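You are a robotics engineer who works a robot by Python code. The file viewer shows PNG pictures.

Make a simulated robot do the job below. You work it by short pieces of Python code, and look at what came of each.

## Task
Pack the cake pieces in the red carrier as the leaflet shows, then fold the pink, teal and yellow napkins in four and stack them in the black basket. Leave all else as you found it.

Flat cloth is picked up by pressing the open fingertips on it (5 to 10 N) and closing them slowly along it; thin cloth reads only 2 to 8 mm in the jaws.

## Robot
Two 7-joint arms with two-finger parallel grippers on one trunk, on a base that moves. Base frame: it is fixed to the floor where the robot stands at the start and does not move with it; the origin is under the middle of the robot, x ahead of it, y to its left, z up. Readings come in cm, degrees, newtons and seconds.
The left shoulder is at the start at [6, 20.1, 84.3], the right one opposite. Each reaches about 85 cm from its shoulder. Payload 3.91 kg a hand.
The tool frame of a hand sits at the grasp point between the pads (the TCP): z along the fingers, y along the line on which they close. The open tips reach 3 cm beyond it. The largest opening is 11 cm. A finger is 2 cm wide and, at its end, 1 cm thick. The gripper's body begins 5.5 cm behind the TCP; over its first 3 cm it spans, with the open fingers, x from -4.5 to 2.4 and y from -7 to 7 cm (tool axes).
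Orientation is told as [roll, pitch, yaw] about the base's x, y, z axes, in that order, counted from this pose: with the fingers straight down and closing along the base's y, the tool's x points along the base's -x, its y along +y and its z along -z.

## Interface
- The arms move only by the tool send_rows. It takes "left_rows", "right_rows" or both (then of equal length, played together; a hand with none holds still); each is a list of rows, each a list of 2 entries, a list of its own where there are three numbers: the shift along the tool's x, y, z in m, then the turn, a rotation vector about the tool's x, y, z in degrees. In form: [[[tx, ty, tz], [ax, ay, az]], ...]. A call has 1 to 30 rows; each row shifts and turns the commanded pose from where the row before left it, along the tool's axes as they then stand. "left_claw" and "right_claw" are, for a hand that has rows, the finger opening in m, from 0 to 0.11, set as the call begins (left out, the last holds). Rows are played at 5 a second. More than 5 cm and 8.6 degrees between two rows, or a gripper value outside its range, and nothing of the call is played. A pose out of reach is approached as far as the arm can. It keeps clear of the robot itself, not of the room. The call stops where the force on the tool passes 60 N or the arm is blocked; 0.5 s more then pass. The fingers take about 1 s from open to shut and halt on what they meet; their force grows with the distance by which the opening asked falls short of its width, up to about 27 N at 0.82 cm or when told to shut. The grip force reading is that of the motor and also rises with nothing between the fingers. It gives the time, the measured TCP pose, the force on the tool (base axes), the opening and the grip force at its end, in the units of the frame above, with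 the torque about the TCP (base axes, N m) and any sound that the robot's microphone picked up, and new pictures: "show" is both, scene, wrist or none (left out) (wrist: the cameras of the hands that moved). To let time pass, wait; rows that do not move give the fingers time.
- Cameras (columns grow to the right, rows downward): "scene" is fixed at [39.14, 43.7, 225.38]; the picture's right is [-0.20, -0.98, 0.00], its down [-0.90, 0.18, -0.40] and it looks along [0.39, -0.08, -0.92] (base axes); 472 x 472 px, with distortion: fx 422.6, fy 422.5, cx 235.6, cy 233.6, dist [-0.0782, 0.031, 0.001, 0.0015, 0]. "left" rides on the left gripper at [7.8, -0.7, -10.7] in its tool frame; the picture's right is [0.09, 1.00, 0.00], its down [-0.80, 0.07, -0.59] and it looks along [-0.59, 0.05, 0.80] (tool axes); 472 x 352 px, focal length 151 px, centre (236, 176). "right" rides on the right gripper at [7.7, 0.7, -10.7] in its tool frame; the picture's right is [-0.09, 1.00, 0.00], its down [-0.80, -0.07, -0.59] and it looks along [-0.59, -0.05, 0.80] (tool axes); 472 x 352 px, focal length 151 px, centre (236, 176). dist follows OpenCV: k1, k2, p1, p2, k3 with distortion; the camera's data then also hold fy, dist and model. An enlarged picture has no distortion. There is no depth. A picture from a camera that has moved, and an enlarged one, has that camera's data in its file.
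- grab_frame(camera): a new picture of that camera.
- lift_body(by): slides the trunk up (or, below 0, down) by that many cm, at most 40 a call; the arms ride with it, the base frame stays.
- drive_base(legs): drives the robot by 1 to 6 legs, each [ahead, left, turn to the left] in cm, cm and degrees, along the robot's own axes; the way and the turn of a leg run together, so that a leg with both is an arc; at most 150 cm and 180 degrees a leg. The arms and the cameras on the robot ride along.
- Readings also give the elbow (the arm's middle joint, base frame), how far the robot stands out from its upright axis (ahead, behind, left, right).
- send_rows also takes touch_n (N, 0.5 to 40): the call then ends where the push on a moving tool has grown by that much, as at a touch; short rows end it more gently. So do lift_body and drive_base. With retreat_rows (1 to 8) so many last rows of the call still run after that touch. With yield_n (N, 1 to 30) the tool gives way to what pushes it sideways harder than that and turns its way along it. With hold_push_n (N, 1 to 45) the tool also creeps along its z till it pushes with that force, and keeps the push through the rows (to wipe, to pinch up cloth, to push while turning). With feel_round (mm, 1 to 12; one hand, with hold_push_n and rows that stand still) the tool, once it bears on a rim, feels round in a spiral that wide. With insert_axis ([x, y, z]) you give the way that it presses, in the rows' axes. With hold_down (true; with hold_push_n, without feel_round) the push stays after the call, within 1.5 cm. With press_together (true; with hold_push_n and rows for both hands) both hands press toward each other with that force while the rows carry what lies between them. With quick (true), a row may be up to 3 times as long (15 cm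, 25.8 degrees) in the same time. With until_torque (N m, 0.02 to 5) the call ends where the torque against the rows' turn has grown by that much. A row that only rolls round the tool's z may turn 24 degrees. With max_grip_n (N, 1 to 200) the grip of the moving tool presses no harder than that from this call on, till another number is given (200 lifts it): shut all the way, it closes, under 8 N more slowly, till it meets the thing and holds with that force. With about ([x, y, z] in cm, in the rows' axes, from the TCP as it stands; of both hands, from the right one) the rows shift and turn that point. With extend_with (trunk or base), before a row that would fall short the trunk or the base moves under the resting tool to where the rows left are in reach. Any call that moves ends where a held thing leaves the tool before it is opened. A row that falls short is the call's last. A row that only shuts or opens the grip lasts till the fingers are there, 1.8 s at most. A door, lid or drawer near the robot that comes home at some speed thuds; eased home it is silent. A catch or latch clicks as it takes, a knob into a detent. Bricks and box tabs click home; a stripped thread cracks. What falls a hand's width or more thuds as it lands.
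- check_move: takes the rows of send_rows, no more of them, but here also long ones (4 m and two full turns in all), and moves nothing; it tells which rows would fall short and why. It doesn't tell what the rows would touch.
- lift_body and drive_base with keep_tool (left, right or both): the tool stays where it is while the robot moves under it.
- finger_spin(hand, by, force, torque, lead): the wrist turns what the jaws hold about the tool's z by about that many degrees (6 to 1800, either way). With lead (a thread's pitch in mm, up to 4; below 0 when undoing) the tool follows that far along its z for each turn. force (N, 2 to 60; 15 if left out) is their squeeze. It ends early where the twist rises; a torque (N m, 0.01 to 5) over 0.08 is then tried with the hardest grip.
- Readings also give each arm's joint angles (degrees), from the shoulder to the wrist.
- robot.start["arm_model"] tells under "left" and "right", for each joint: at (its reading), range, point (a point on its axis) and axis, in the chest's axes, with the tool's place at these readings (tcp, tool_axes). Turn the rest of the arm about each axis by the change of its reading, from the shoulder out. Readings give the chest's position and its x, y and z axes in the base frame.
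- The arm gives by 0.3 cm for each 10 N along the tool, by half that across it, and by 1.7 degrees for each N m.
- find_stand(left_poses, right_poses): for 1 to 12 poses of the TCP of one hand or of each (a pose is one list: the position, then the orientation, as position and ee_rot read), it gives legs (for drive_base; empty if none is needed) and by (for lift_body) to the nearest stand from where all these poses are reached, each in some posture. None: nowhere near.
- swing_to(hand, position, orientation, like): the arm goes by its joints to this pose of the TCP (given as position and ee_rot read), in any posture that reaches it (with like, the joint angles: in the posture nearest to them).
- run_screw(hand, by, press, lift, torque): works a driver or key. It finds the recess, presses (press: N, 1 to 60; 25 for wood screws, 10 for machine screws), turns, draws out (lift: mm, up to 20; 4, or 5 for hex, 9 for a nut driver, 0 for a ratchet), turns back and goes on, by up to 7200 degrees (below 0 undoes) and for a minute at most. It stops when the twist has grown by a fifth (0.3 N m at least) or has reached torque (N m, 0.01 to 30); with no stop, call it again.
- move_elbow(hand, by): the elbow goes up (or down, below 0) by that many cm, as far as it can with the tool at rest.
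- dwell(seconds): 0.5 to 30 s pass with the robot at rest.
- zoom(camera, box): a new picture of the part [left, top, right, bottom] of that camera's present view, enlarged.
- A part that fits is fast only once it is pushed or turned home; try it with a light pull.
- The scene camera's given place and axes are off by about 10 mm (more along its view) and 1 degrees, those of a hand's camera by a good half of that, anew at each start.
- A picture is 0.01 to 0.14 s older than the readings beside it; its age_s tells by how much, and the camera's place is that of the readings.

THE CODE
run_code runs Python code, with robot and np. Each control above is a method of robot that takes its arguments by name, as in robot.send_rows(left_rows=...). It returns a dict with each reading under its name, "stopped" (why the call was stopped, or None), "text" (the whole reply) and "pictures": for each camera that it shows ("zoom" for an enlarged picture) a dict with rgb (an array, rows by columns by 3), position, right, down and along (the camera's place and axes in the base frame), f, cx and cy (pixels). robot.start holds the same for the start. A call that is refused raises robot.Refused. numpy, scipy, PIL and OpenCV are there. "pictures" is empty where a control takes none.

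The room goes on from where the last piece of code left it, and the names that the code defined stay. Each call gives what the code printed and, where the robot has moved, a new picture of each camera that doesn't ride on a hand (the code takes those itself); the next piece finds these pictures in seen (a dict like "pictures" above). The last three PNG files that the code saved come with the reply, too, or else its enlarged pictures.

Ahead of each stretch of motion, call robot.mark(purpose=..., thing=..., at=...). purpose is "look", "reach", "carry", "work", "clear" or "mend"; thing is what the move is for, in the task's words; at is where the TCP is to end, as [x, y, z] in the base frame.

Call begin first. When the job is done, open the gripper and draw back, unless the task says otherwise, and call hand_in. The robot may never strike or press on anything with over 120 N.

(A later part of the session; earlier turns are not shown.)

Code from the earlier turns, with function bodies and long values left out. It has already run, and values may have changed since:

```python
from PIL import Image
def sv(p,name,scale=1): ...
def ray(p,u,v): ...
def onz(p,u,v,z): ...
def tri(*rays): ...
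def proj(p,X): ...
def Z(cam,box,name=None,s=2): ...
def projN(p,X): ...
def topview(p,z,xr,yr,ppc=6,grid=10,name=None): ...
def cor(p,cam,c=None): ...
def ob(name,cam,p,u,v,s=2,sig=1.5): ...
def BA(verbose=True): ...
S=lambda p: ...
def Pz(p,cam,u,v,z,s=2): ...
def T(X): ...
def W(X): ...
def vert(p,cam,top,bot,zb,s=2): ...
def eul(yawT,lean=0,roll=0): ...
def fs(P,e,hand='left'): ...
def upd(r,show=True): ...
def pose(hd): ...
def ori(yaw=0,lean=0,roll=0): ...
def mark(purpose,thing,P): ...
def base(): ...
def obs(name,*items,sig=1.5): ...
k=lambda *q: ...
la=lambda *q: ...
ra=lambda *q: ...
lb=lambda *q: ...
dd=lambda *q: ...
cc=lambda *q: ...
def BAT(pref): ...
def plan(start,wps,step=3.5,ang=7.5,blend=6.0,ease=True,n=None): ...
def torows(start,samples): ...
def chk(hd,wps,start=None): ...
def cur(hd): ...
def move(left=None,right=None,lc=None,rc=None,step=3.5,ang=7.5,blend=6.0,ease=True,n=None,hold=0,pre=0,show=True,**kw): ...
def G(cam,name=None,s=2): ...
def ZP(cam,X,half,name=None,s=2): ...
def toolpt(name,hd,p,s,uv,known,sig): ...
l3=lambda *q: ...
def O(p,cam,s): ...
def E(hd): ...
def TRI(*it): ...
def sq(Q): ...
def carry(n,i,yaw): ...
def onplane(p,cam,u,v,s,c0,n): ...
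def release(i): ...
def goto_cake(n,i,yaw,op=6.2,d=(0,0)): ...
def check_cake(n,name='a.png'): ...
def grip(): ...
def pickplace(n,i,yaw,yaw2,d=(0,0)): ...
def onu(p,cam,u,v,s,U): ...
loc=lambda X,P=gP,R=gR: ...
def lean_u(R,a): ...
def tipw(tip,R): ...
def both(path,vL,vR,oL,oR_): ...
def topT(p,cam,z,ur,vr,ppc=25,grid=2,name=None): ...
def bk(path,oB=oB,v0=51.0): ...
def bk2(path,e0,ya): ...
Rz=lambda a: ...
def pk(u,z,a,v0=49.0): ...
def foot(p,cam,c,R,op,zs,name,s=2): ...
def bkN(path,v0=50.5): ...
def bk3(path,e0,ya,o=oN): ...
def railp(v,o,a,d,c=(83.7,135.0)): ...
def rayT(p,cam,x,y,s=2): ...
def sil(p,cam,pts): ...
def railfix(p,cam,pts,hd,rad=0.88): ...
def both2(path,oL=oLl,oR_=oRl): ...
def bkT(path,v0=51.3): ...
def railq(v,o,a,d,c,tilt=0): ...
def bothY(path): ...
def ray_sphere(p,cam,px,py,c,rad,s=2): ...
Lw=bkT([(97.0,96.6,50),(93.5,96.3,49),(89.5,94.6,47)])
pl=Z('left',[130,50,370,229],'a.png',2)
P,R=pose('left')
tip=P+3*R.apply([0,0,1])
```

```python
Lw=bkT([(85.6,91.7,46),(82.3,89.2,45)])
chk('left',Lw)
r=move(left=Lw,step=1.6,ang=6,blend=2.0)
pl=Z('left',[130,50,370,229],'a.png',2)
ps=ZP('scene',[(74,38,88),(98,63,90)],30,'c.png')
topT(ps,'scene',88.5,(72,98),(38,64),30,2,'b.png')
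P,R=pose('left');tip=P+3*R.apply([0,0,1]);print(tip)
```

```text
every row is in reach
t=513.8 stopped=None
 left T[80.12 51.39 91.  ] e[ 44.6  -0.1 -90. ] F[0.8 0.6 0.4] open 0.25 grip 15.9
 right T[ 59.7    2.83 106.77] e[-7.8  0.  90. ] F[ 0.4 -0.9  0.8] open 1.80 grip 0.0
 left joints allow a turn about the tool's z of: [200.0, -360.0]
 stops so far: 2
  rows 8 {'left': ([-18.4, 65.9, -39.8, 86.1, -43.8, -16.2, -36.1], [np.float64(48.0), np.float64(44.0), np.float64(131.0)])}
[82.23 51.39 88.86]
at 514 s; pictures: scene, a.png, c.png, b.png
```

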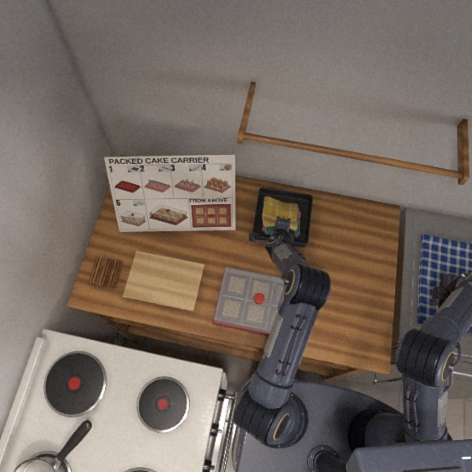

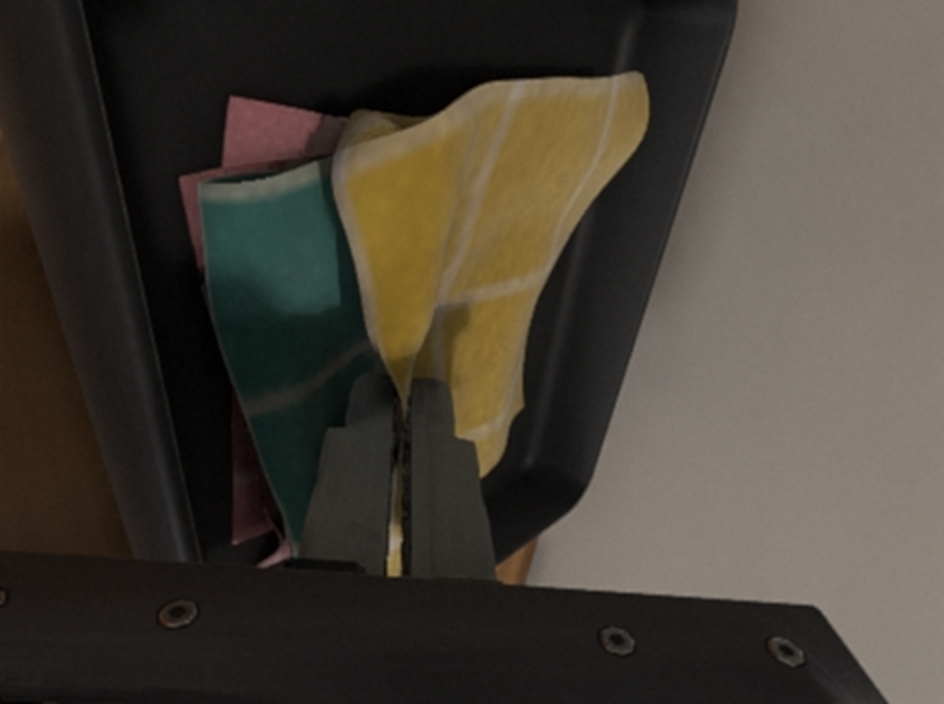

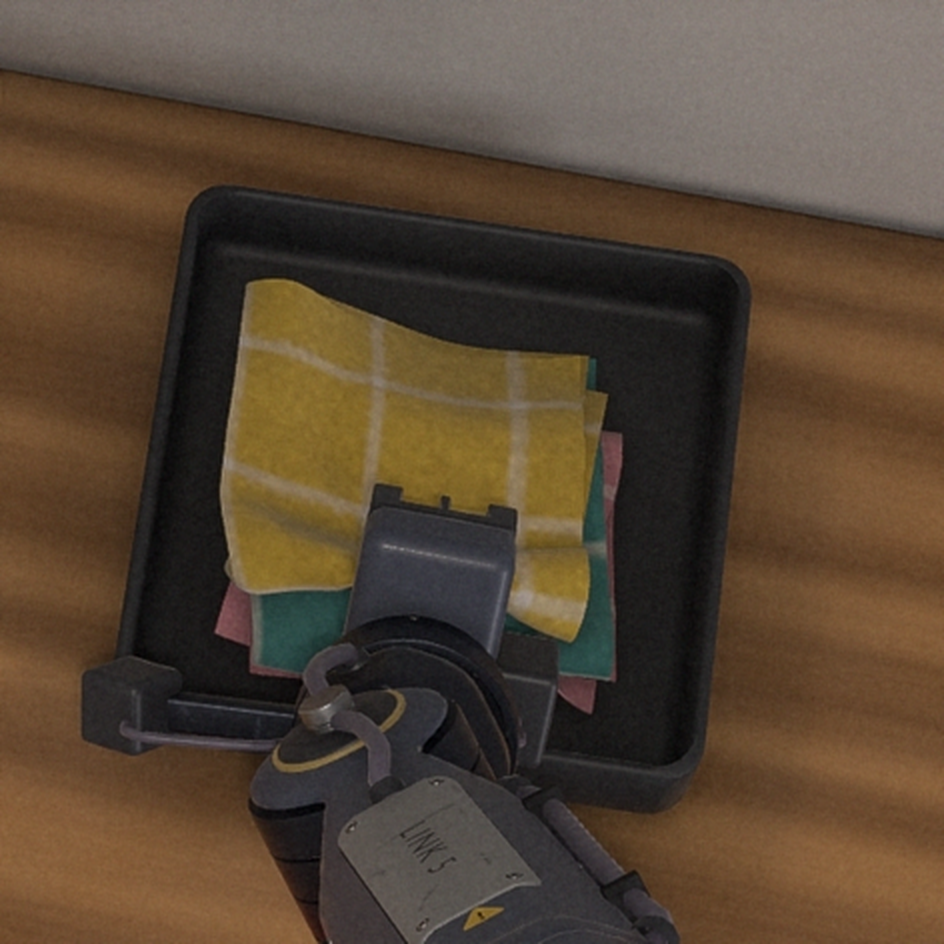

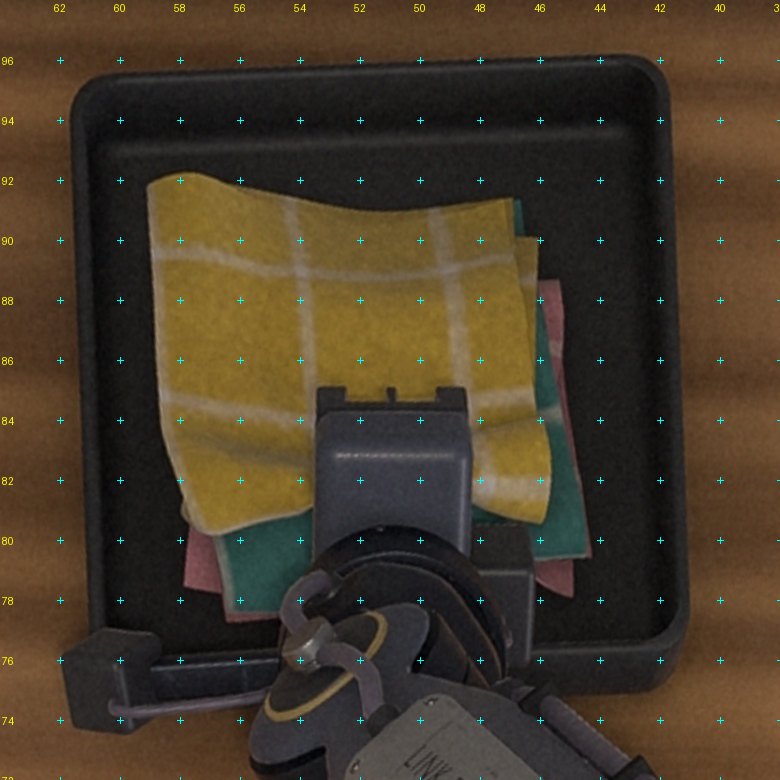

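```python
Lw=bkT([(81.7,88.6,46)],v0=50.3)
r=move(left=Lw,n=3,show=False)
Z('left',[130,50,370,229],'a.png',2)
Lw=bkT([(78.9,91.0,44),(75.5,97.0,32)],v0=50.3)
mark('clear','yellow napkin',Lw[-1][0])
r=move(left=Lw,lc=1.8,pre=3,step=2.5,blend=2.0)
pl=G('left','b.png',2)
ps=ZP('scene',[(74,38,88),(98,63,90)],30)
topT(ps,'scene',88.0,(72,98),(38,64),30,2,'c.png')
```

```text
t=517.5 stopped=None
 left T[73.92 50.48 99.29] e[ 31.9  -0.3 -89.7] F[0.7 0.7 0.2] open 1.76 grip 0.0
 right T[ 59.7    2.85 106.78] e[-7.8  0.  90. ] F[ 0.5 -0.8  0.6] open 1.80 grip 0.1
 left joints allow a turn about the tool's z of: [140.0, -320.0]
 stops so far: 2
  rows 10 {'left': ([-1.5, 41.5, -3.5, 94.6, -55.0, 17.7, -46.3], [np.float64(41.0), np.float64(57.0), np.float64(138.0)])}
at 518 s; pictures: scene, a.png, b.png, c.png
```

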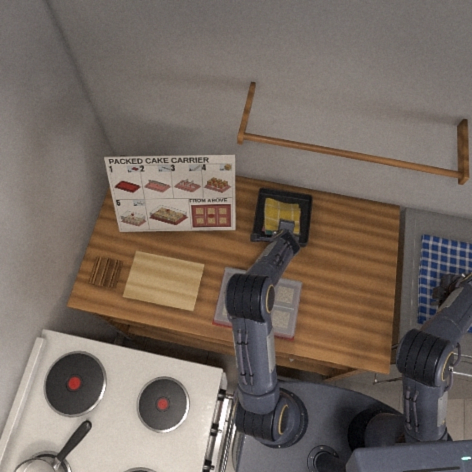

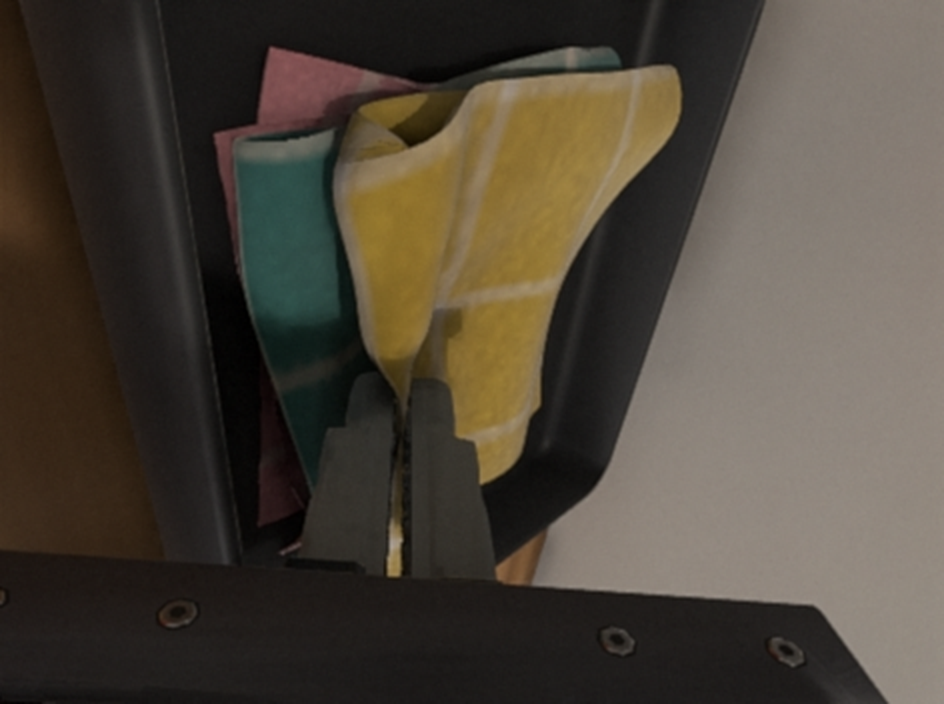

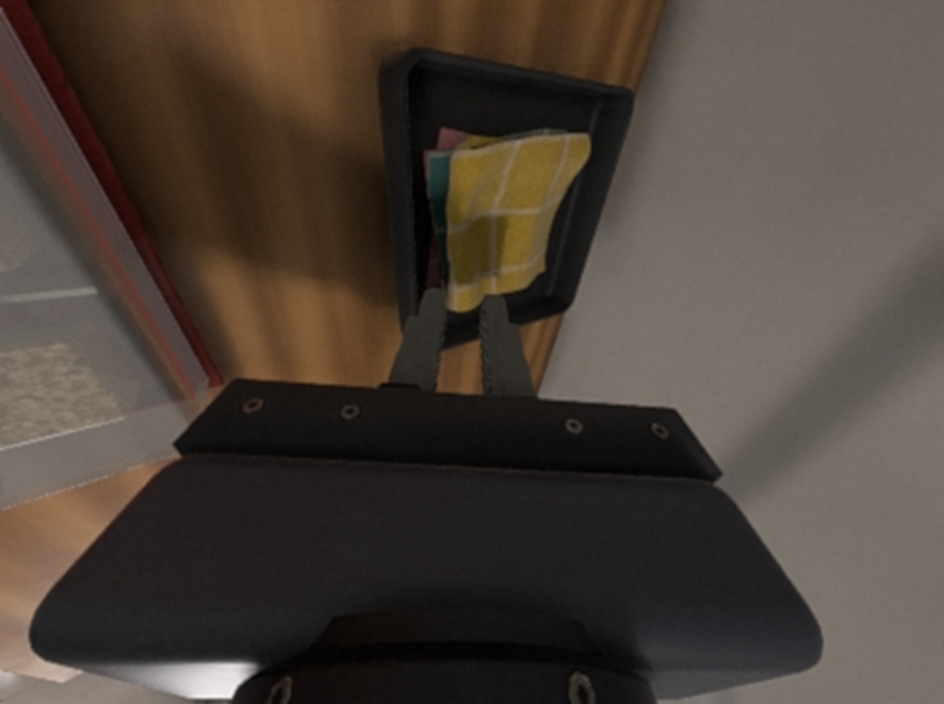

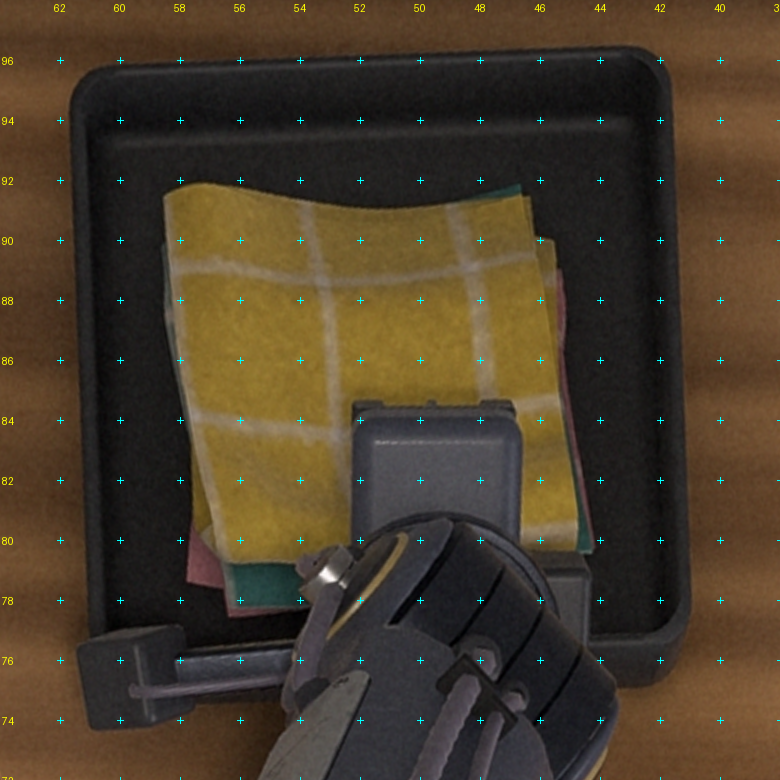

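```python
pl=Z('left',[185,50,325,170],'a.png',2)
pl2=Z('left',[200,50,305,100],'b.png',2)
ps=ZP('scene',[(76,42,88),(94,60,90)],20,'c.png')
```

```text
at 518 s; pictures: a.png, b.png, c.png
```

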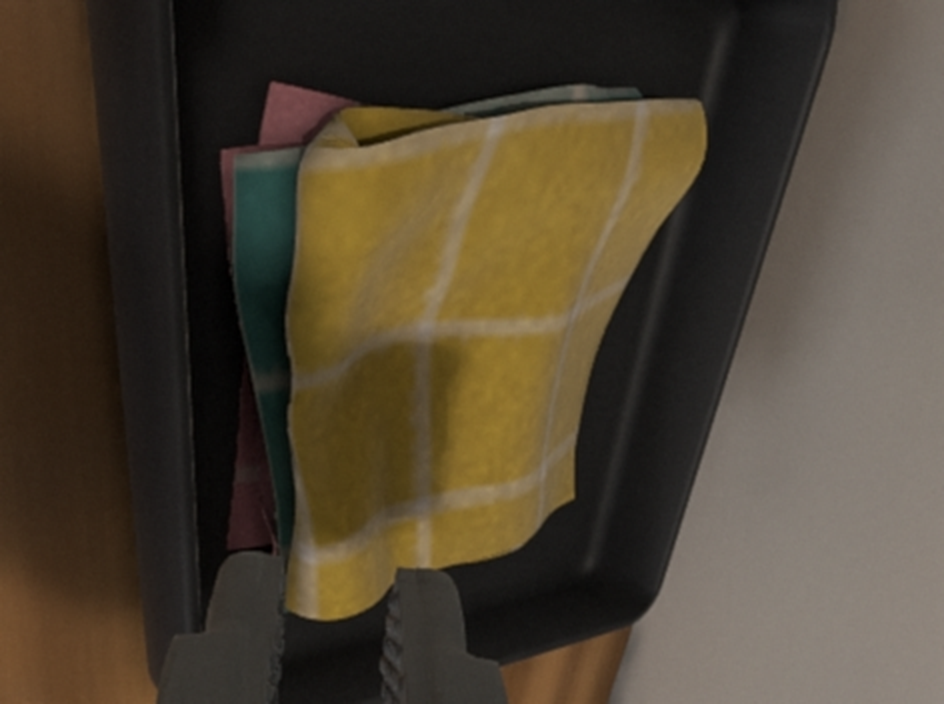

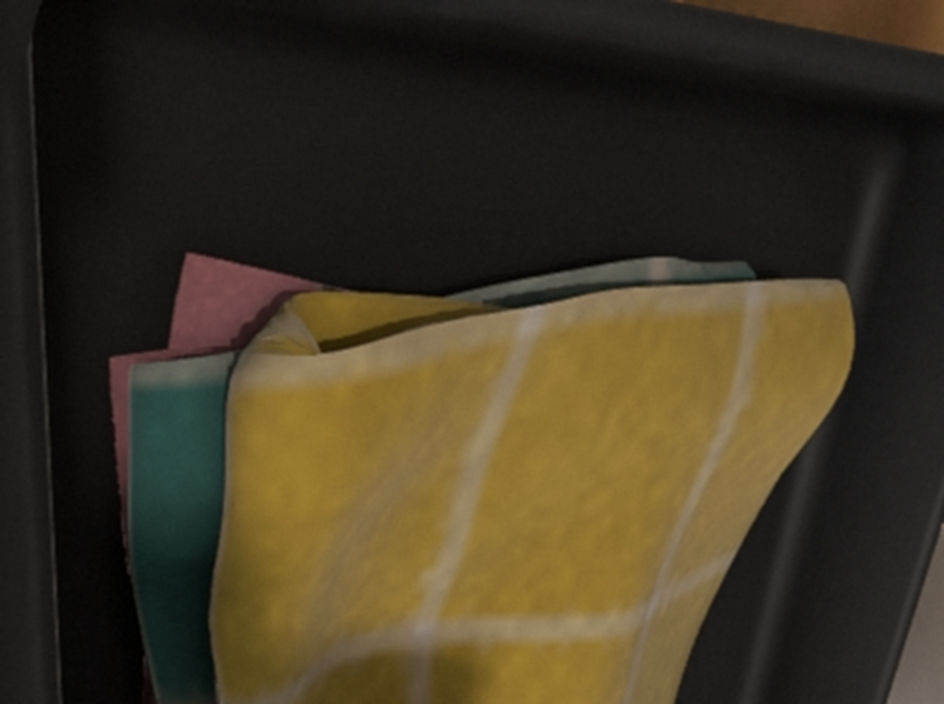

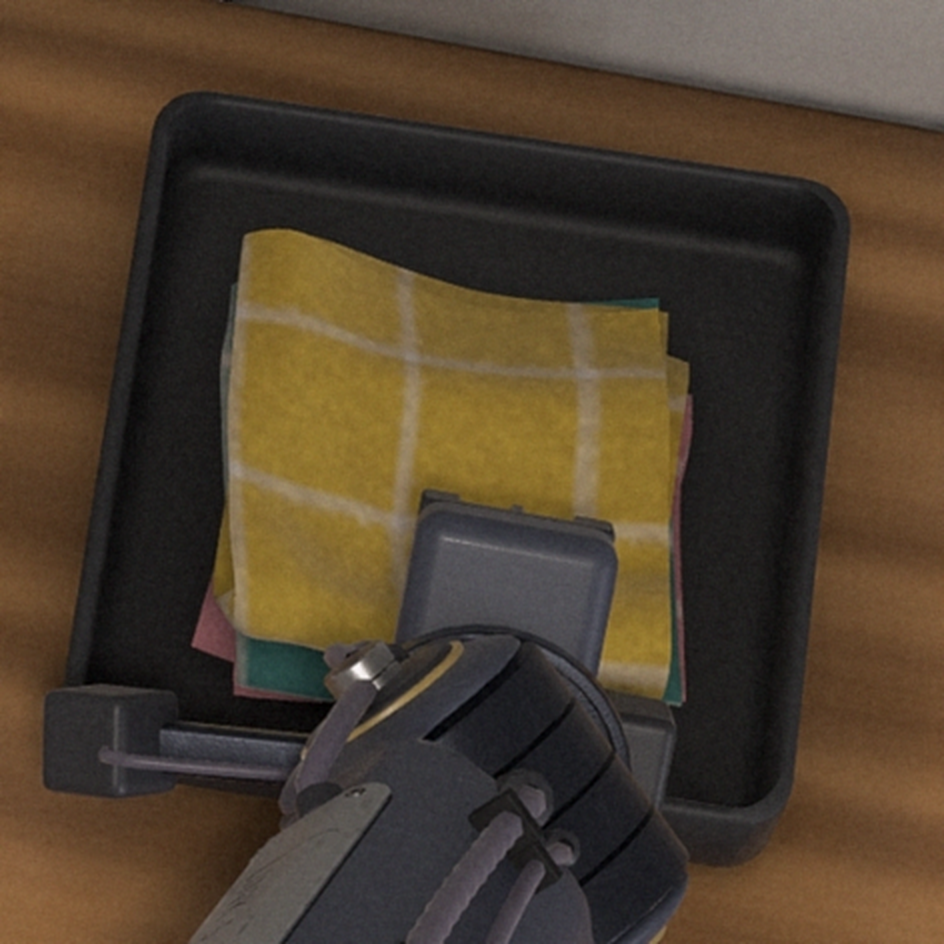

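```python
pts={'farleftX':((568,322),(413,362)),'nearleftX':((425,330),(402,523)),'farrightX':((545,480),(585,373)),'edgefar':((641,108),(240,311)),'edgenear':((492,126),(236,470)),'FLcorner':((700,101),(246,235)),'FRcorner':((574,497),(660,309)),'NLcorner':((301,165),(242,634)),'tealNL':((235,154),(238,688)),'pinkNL':((272,82),(192,645)),'tealFL':((638,89),(235,283))}
for k,(a,b) in pts.items():
    r_=TRI(('left',pl,2,a),('scene',ps,2,b))
    print(k,r_)
```

```text
farleftX (array([88.26, 53.11, 88.33]), array([0.08, 0.08]))
nearleftX (array([83.82, 52.67, 87.3 ]), array([0.02, 0.02]))
farrightX (array([88.84, 48.31, 88.36]), array([0.1, 0.1]))
edgefar (array([88.7 , 58.22, 88.7 ]), array([0., 0.]))
edgenear (array([83.72, 57.49, 88.92]), array([0.01, 0.01]))
FLcorner (array([91.3 , 58.52, 88.32]), array([0.04, 0.04]))
FRcorner (array([92.29, 46.52, 86.59]), array([0.05, 0.05]))
NLcorner (array([79.22, 56.43, 88.04]), array([0.05, 0.05]))
tealNL (array([78.53, 56.33, 85.99]), array([0.04, 0.04]))
pinkNL (array([79.76, 57.79, 85.45]), array([0.01, 0.01]))
tealFL (array([90.59, 58.6 , 86.65]), array([0.05, 0.05]))
at 518 s; pictures: none, as the robot has not moved
```

```python
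Lw=[tipw([68,45,103.5],lean_u(ori(-80),20)),tipw([58,33,106.5],lean_u(ori(-65),8))]
chk('left',Lw)
mark('clear','yellow napkin',Lw[-1][0])
r=move(left=Lw,right=[],lc=8,rc=8,step=3.5,blend=5)
ps=ZP('scene',[(76,42,88),(94,60,90)],20,'a.png')
Z('scene',[60,130,420,400],'b.png',2)
G('left','c.png',2)
```

```text
every row is in reach
t=520.0 stopped=None
 left T[ 57.61  33.11 109.31] e[  6.8  -3.7 -65. ] F[ 0.5  0.8 -0.1] open 7.97 grip 0.0
 right T[ 59.71   2.79 106.78] e[-7.6  0.1 90. ] F[ 0.6 -0.6  0.6] open 8.03 grip 0.1
 left joints allow a turn about the tool's z of: [170.0, -240.0]
 right joints allow a turn about the tool's z of: [140.0, -240.0]
 stops so far: 2
  rows 10 {'left': ([-22.0, 30.7, 9.3, 99.6, -30.9, 57.3, -17.2], [np.float64(35.0), np.float64(53.0), np.float64(144.0)]), 'right': ([-51.0, 51.6, -83.4, 102.6, -137.0, -57.7, 47.3], [np.float64(35.0), np.float64(21.0), np.float64(141.0)])}
at 520 s; pictures: scene, a.png, b.png, c.png
```

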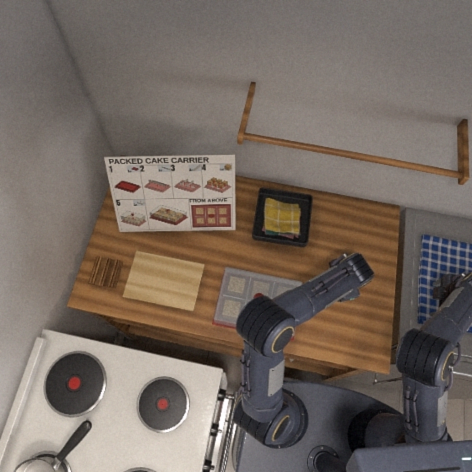

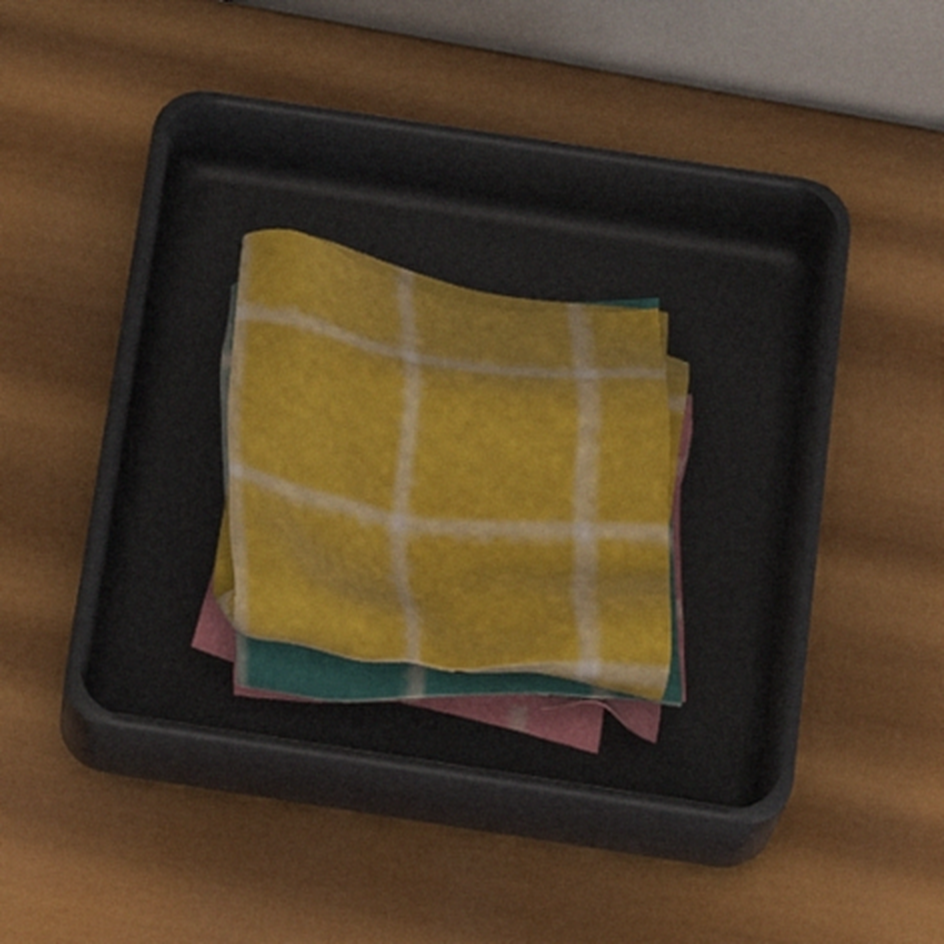

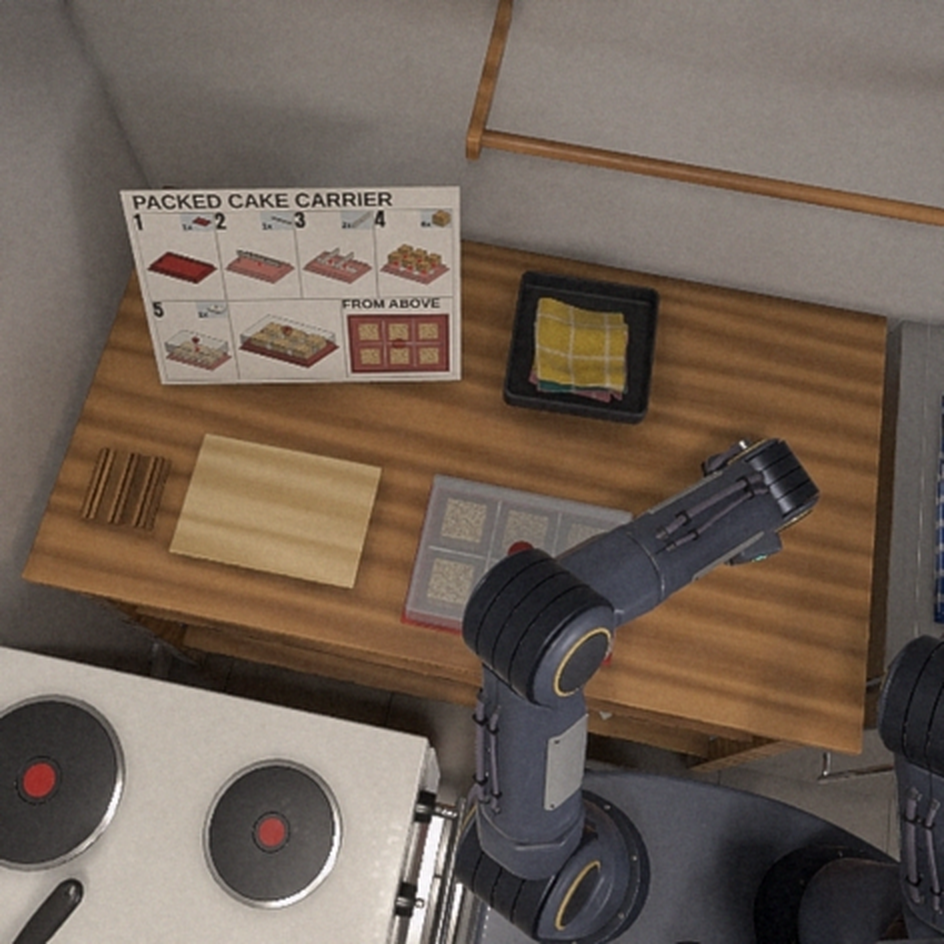

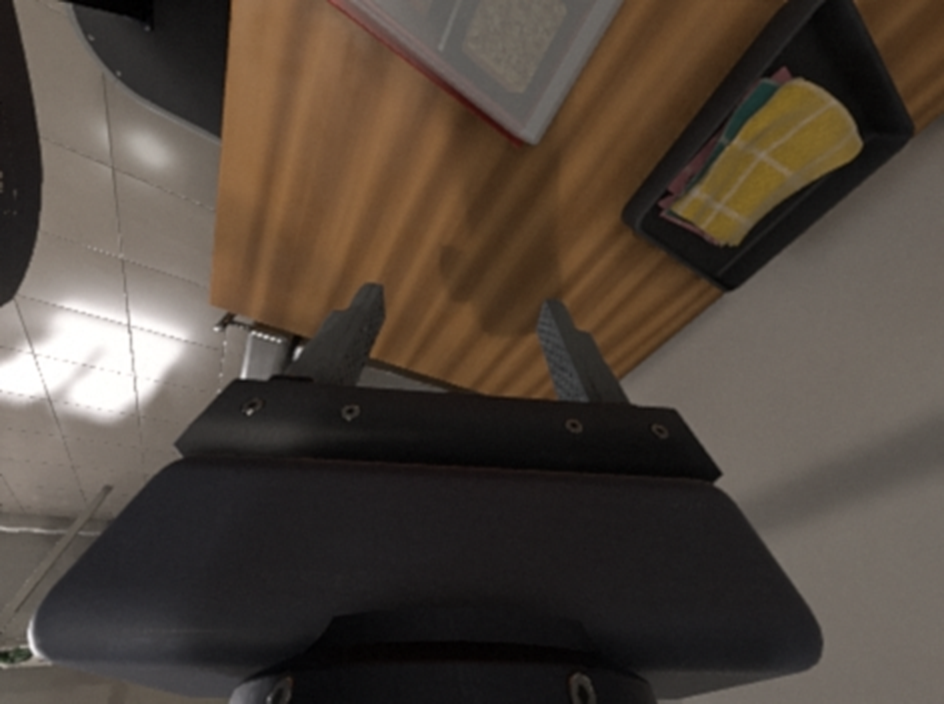

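```python
p0=robot.start['pictures']['scene'];p1=G('scene')
im=np.concatenate([np.asarray(p0['rgb']),np.asarray(p1['rgb'])],1).astype(np.uint8)
Image.fromarray(im).resize((im.shape[1]*2,im.shape[0]*2),Image.BICUBIC).save('a.png')
Z('left',[305,10,465,150],'b.png',2)
```

```text
at 520 s; pictures: a.png, b.png
```

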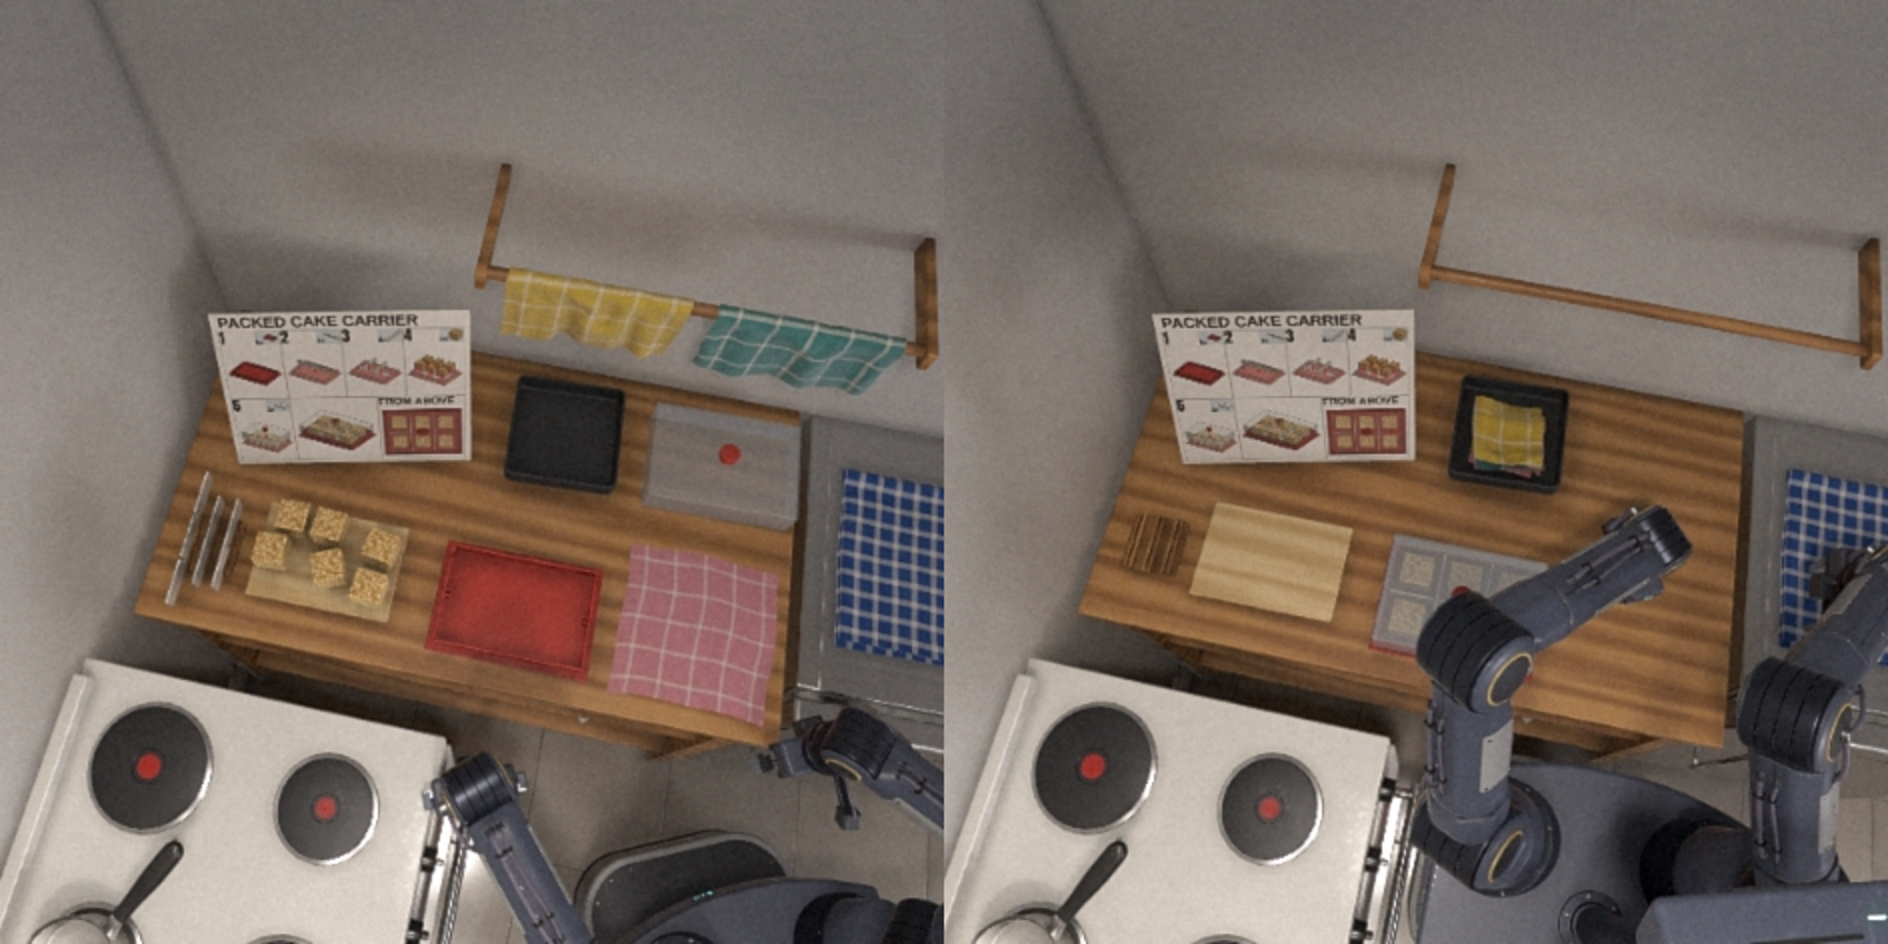

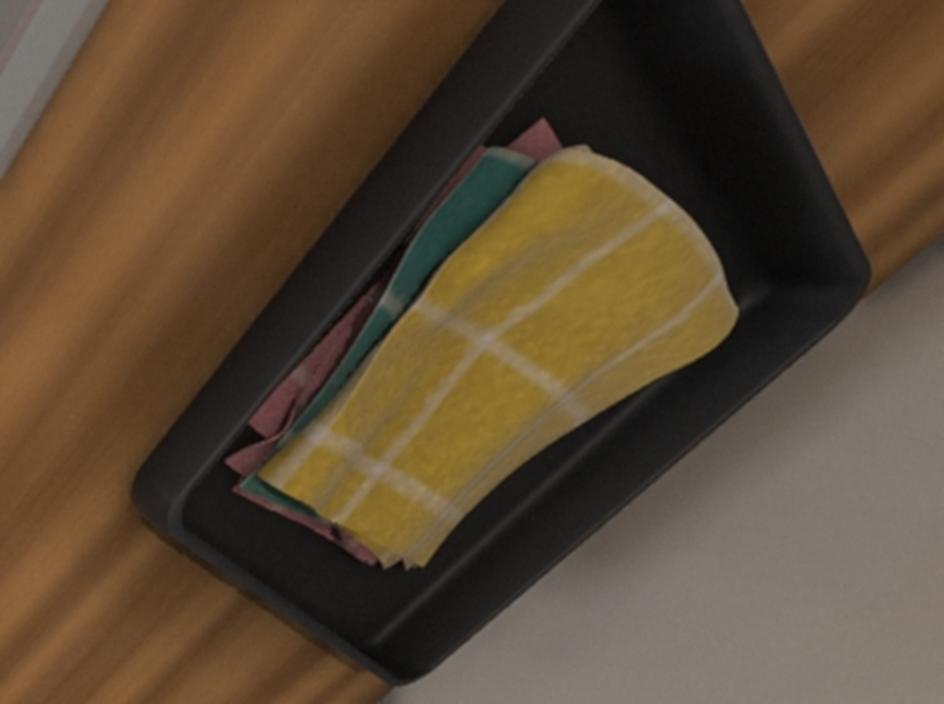

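Request:
hand_in()

```text
Handed in.
```

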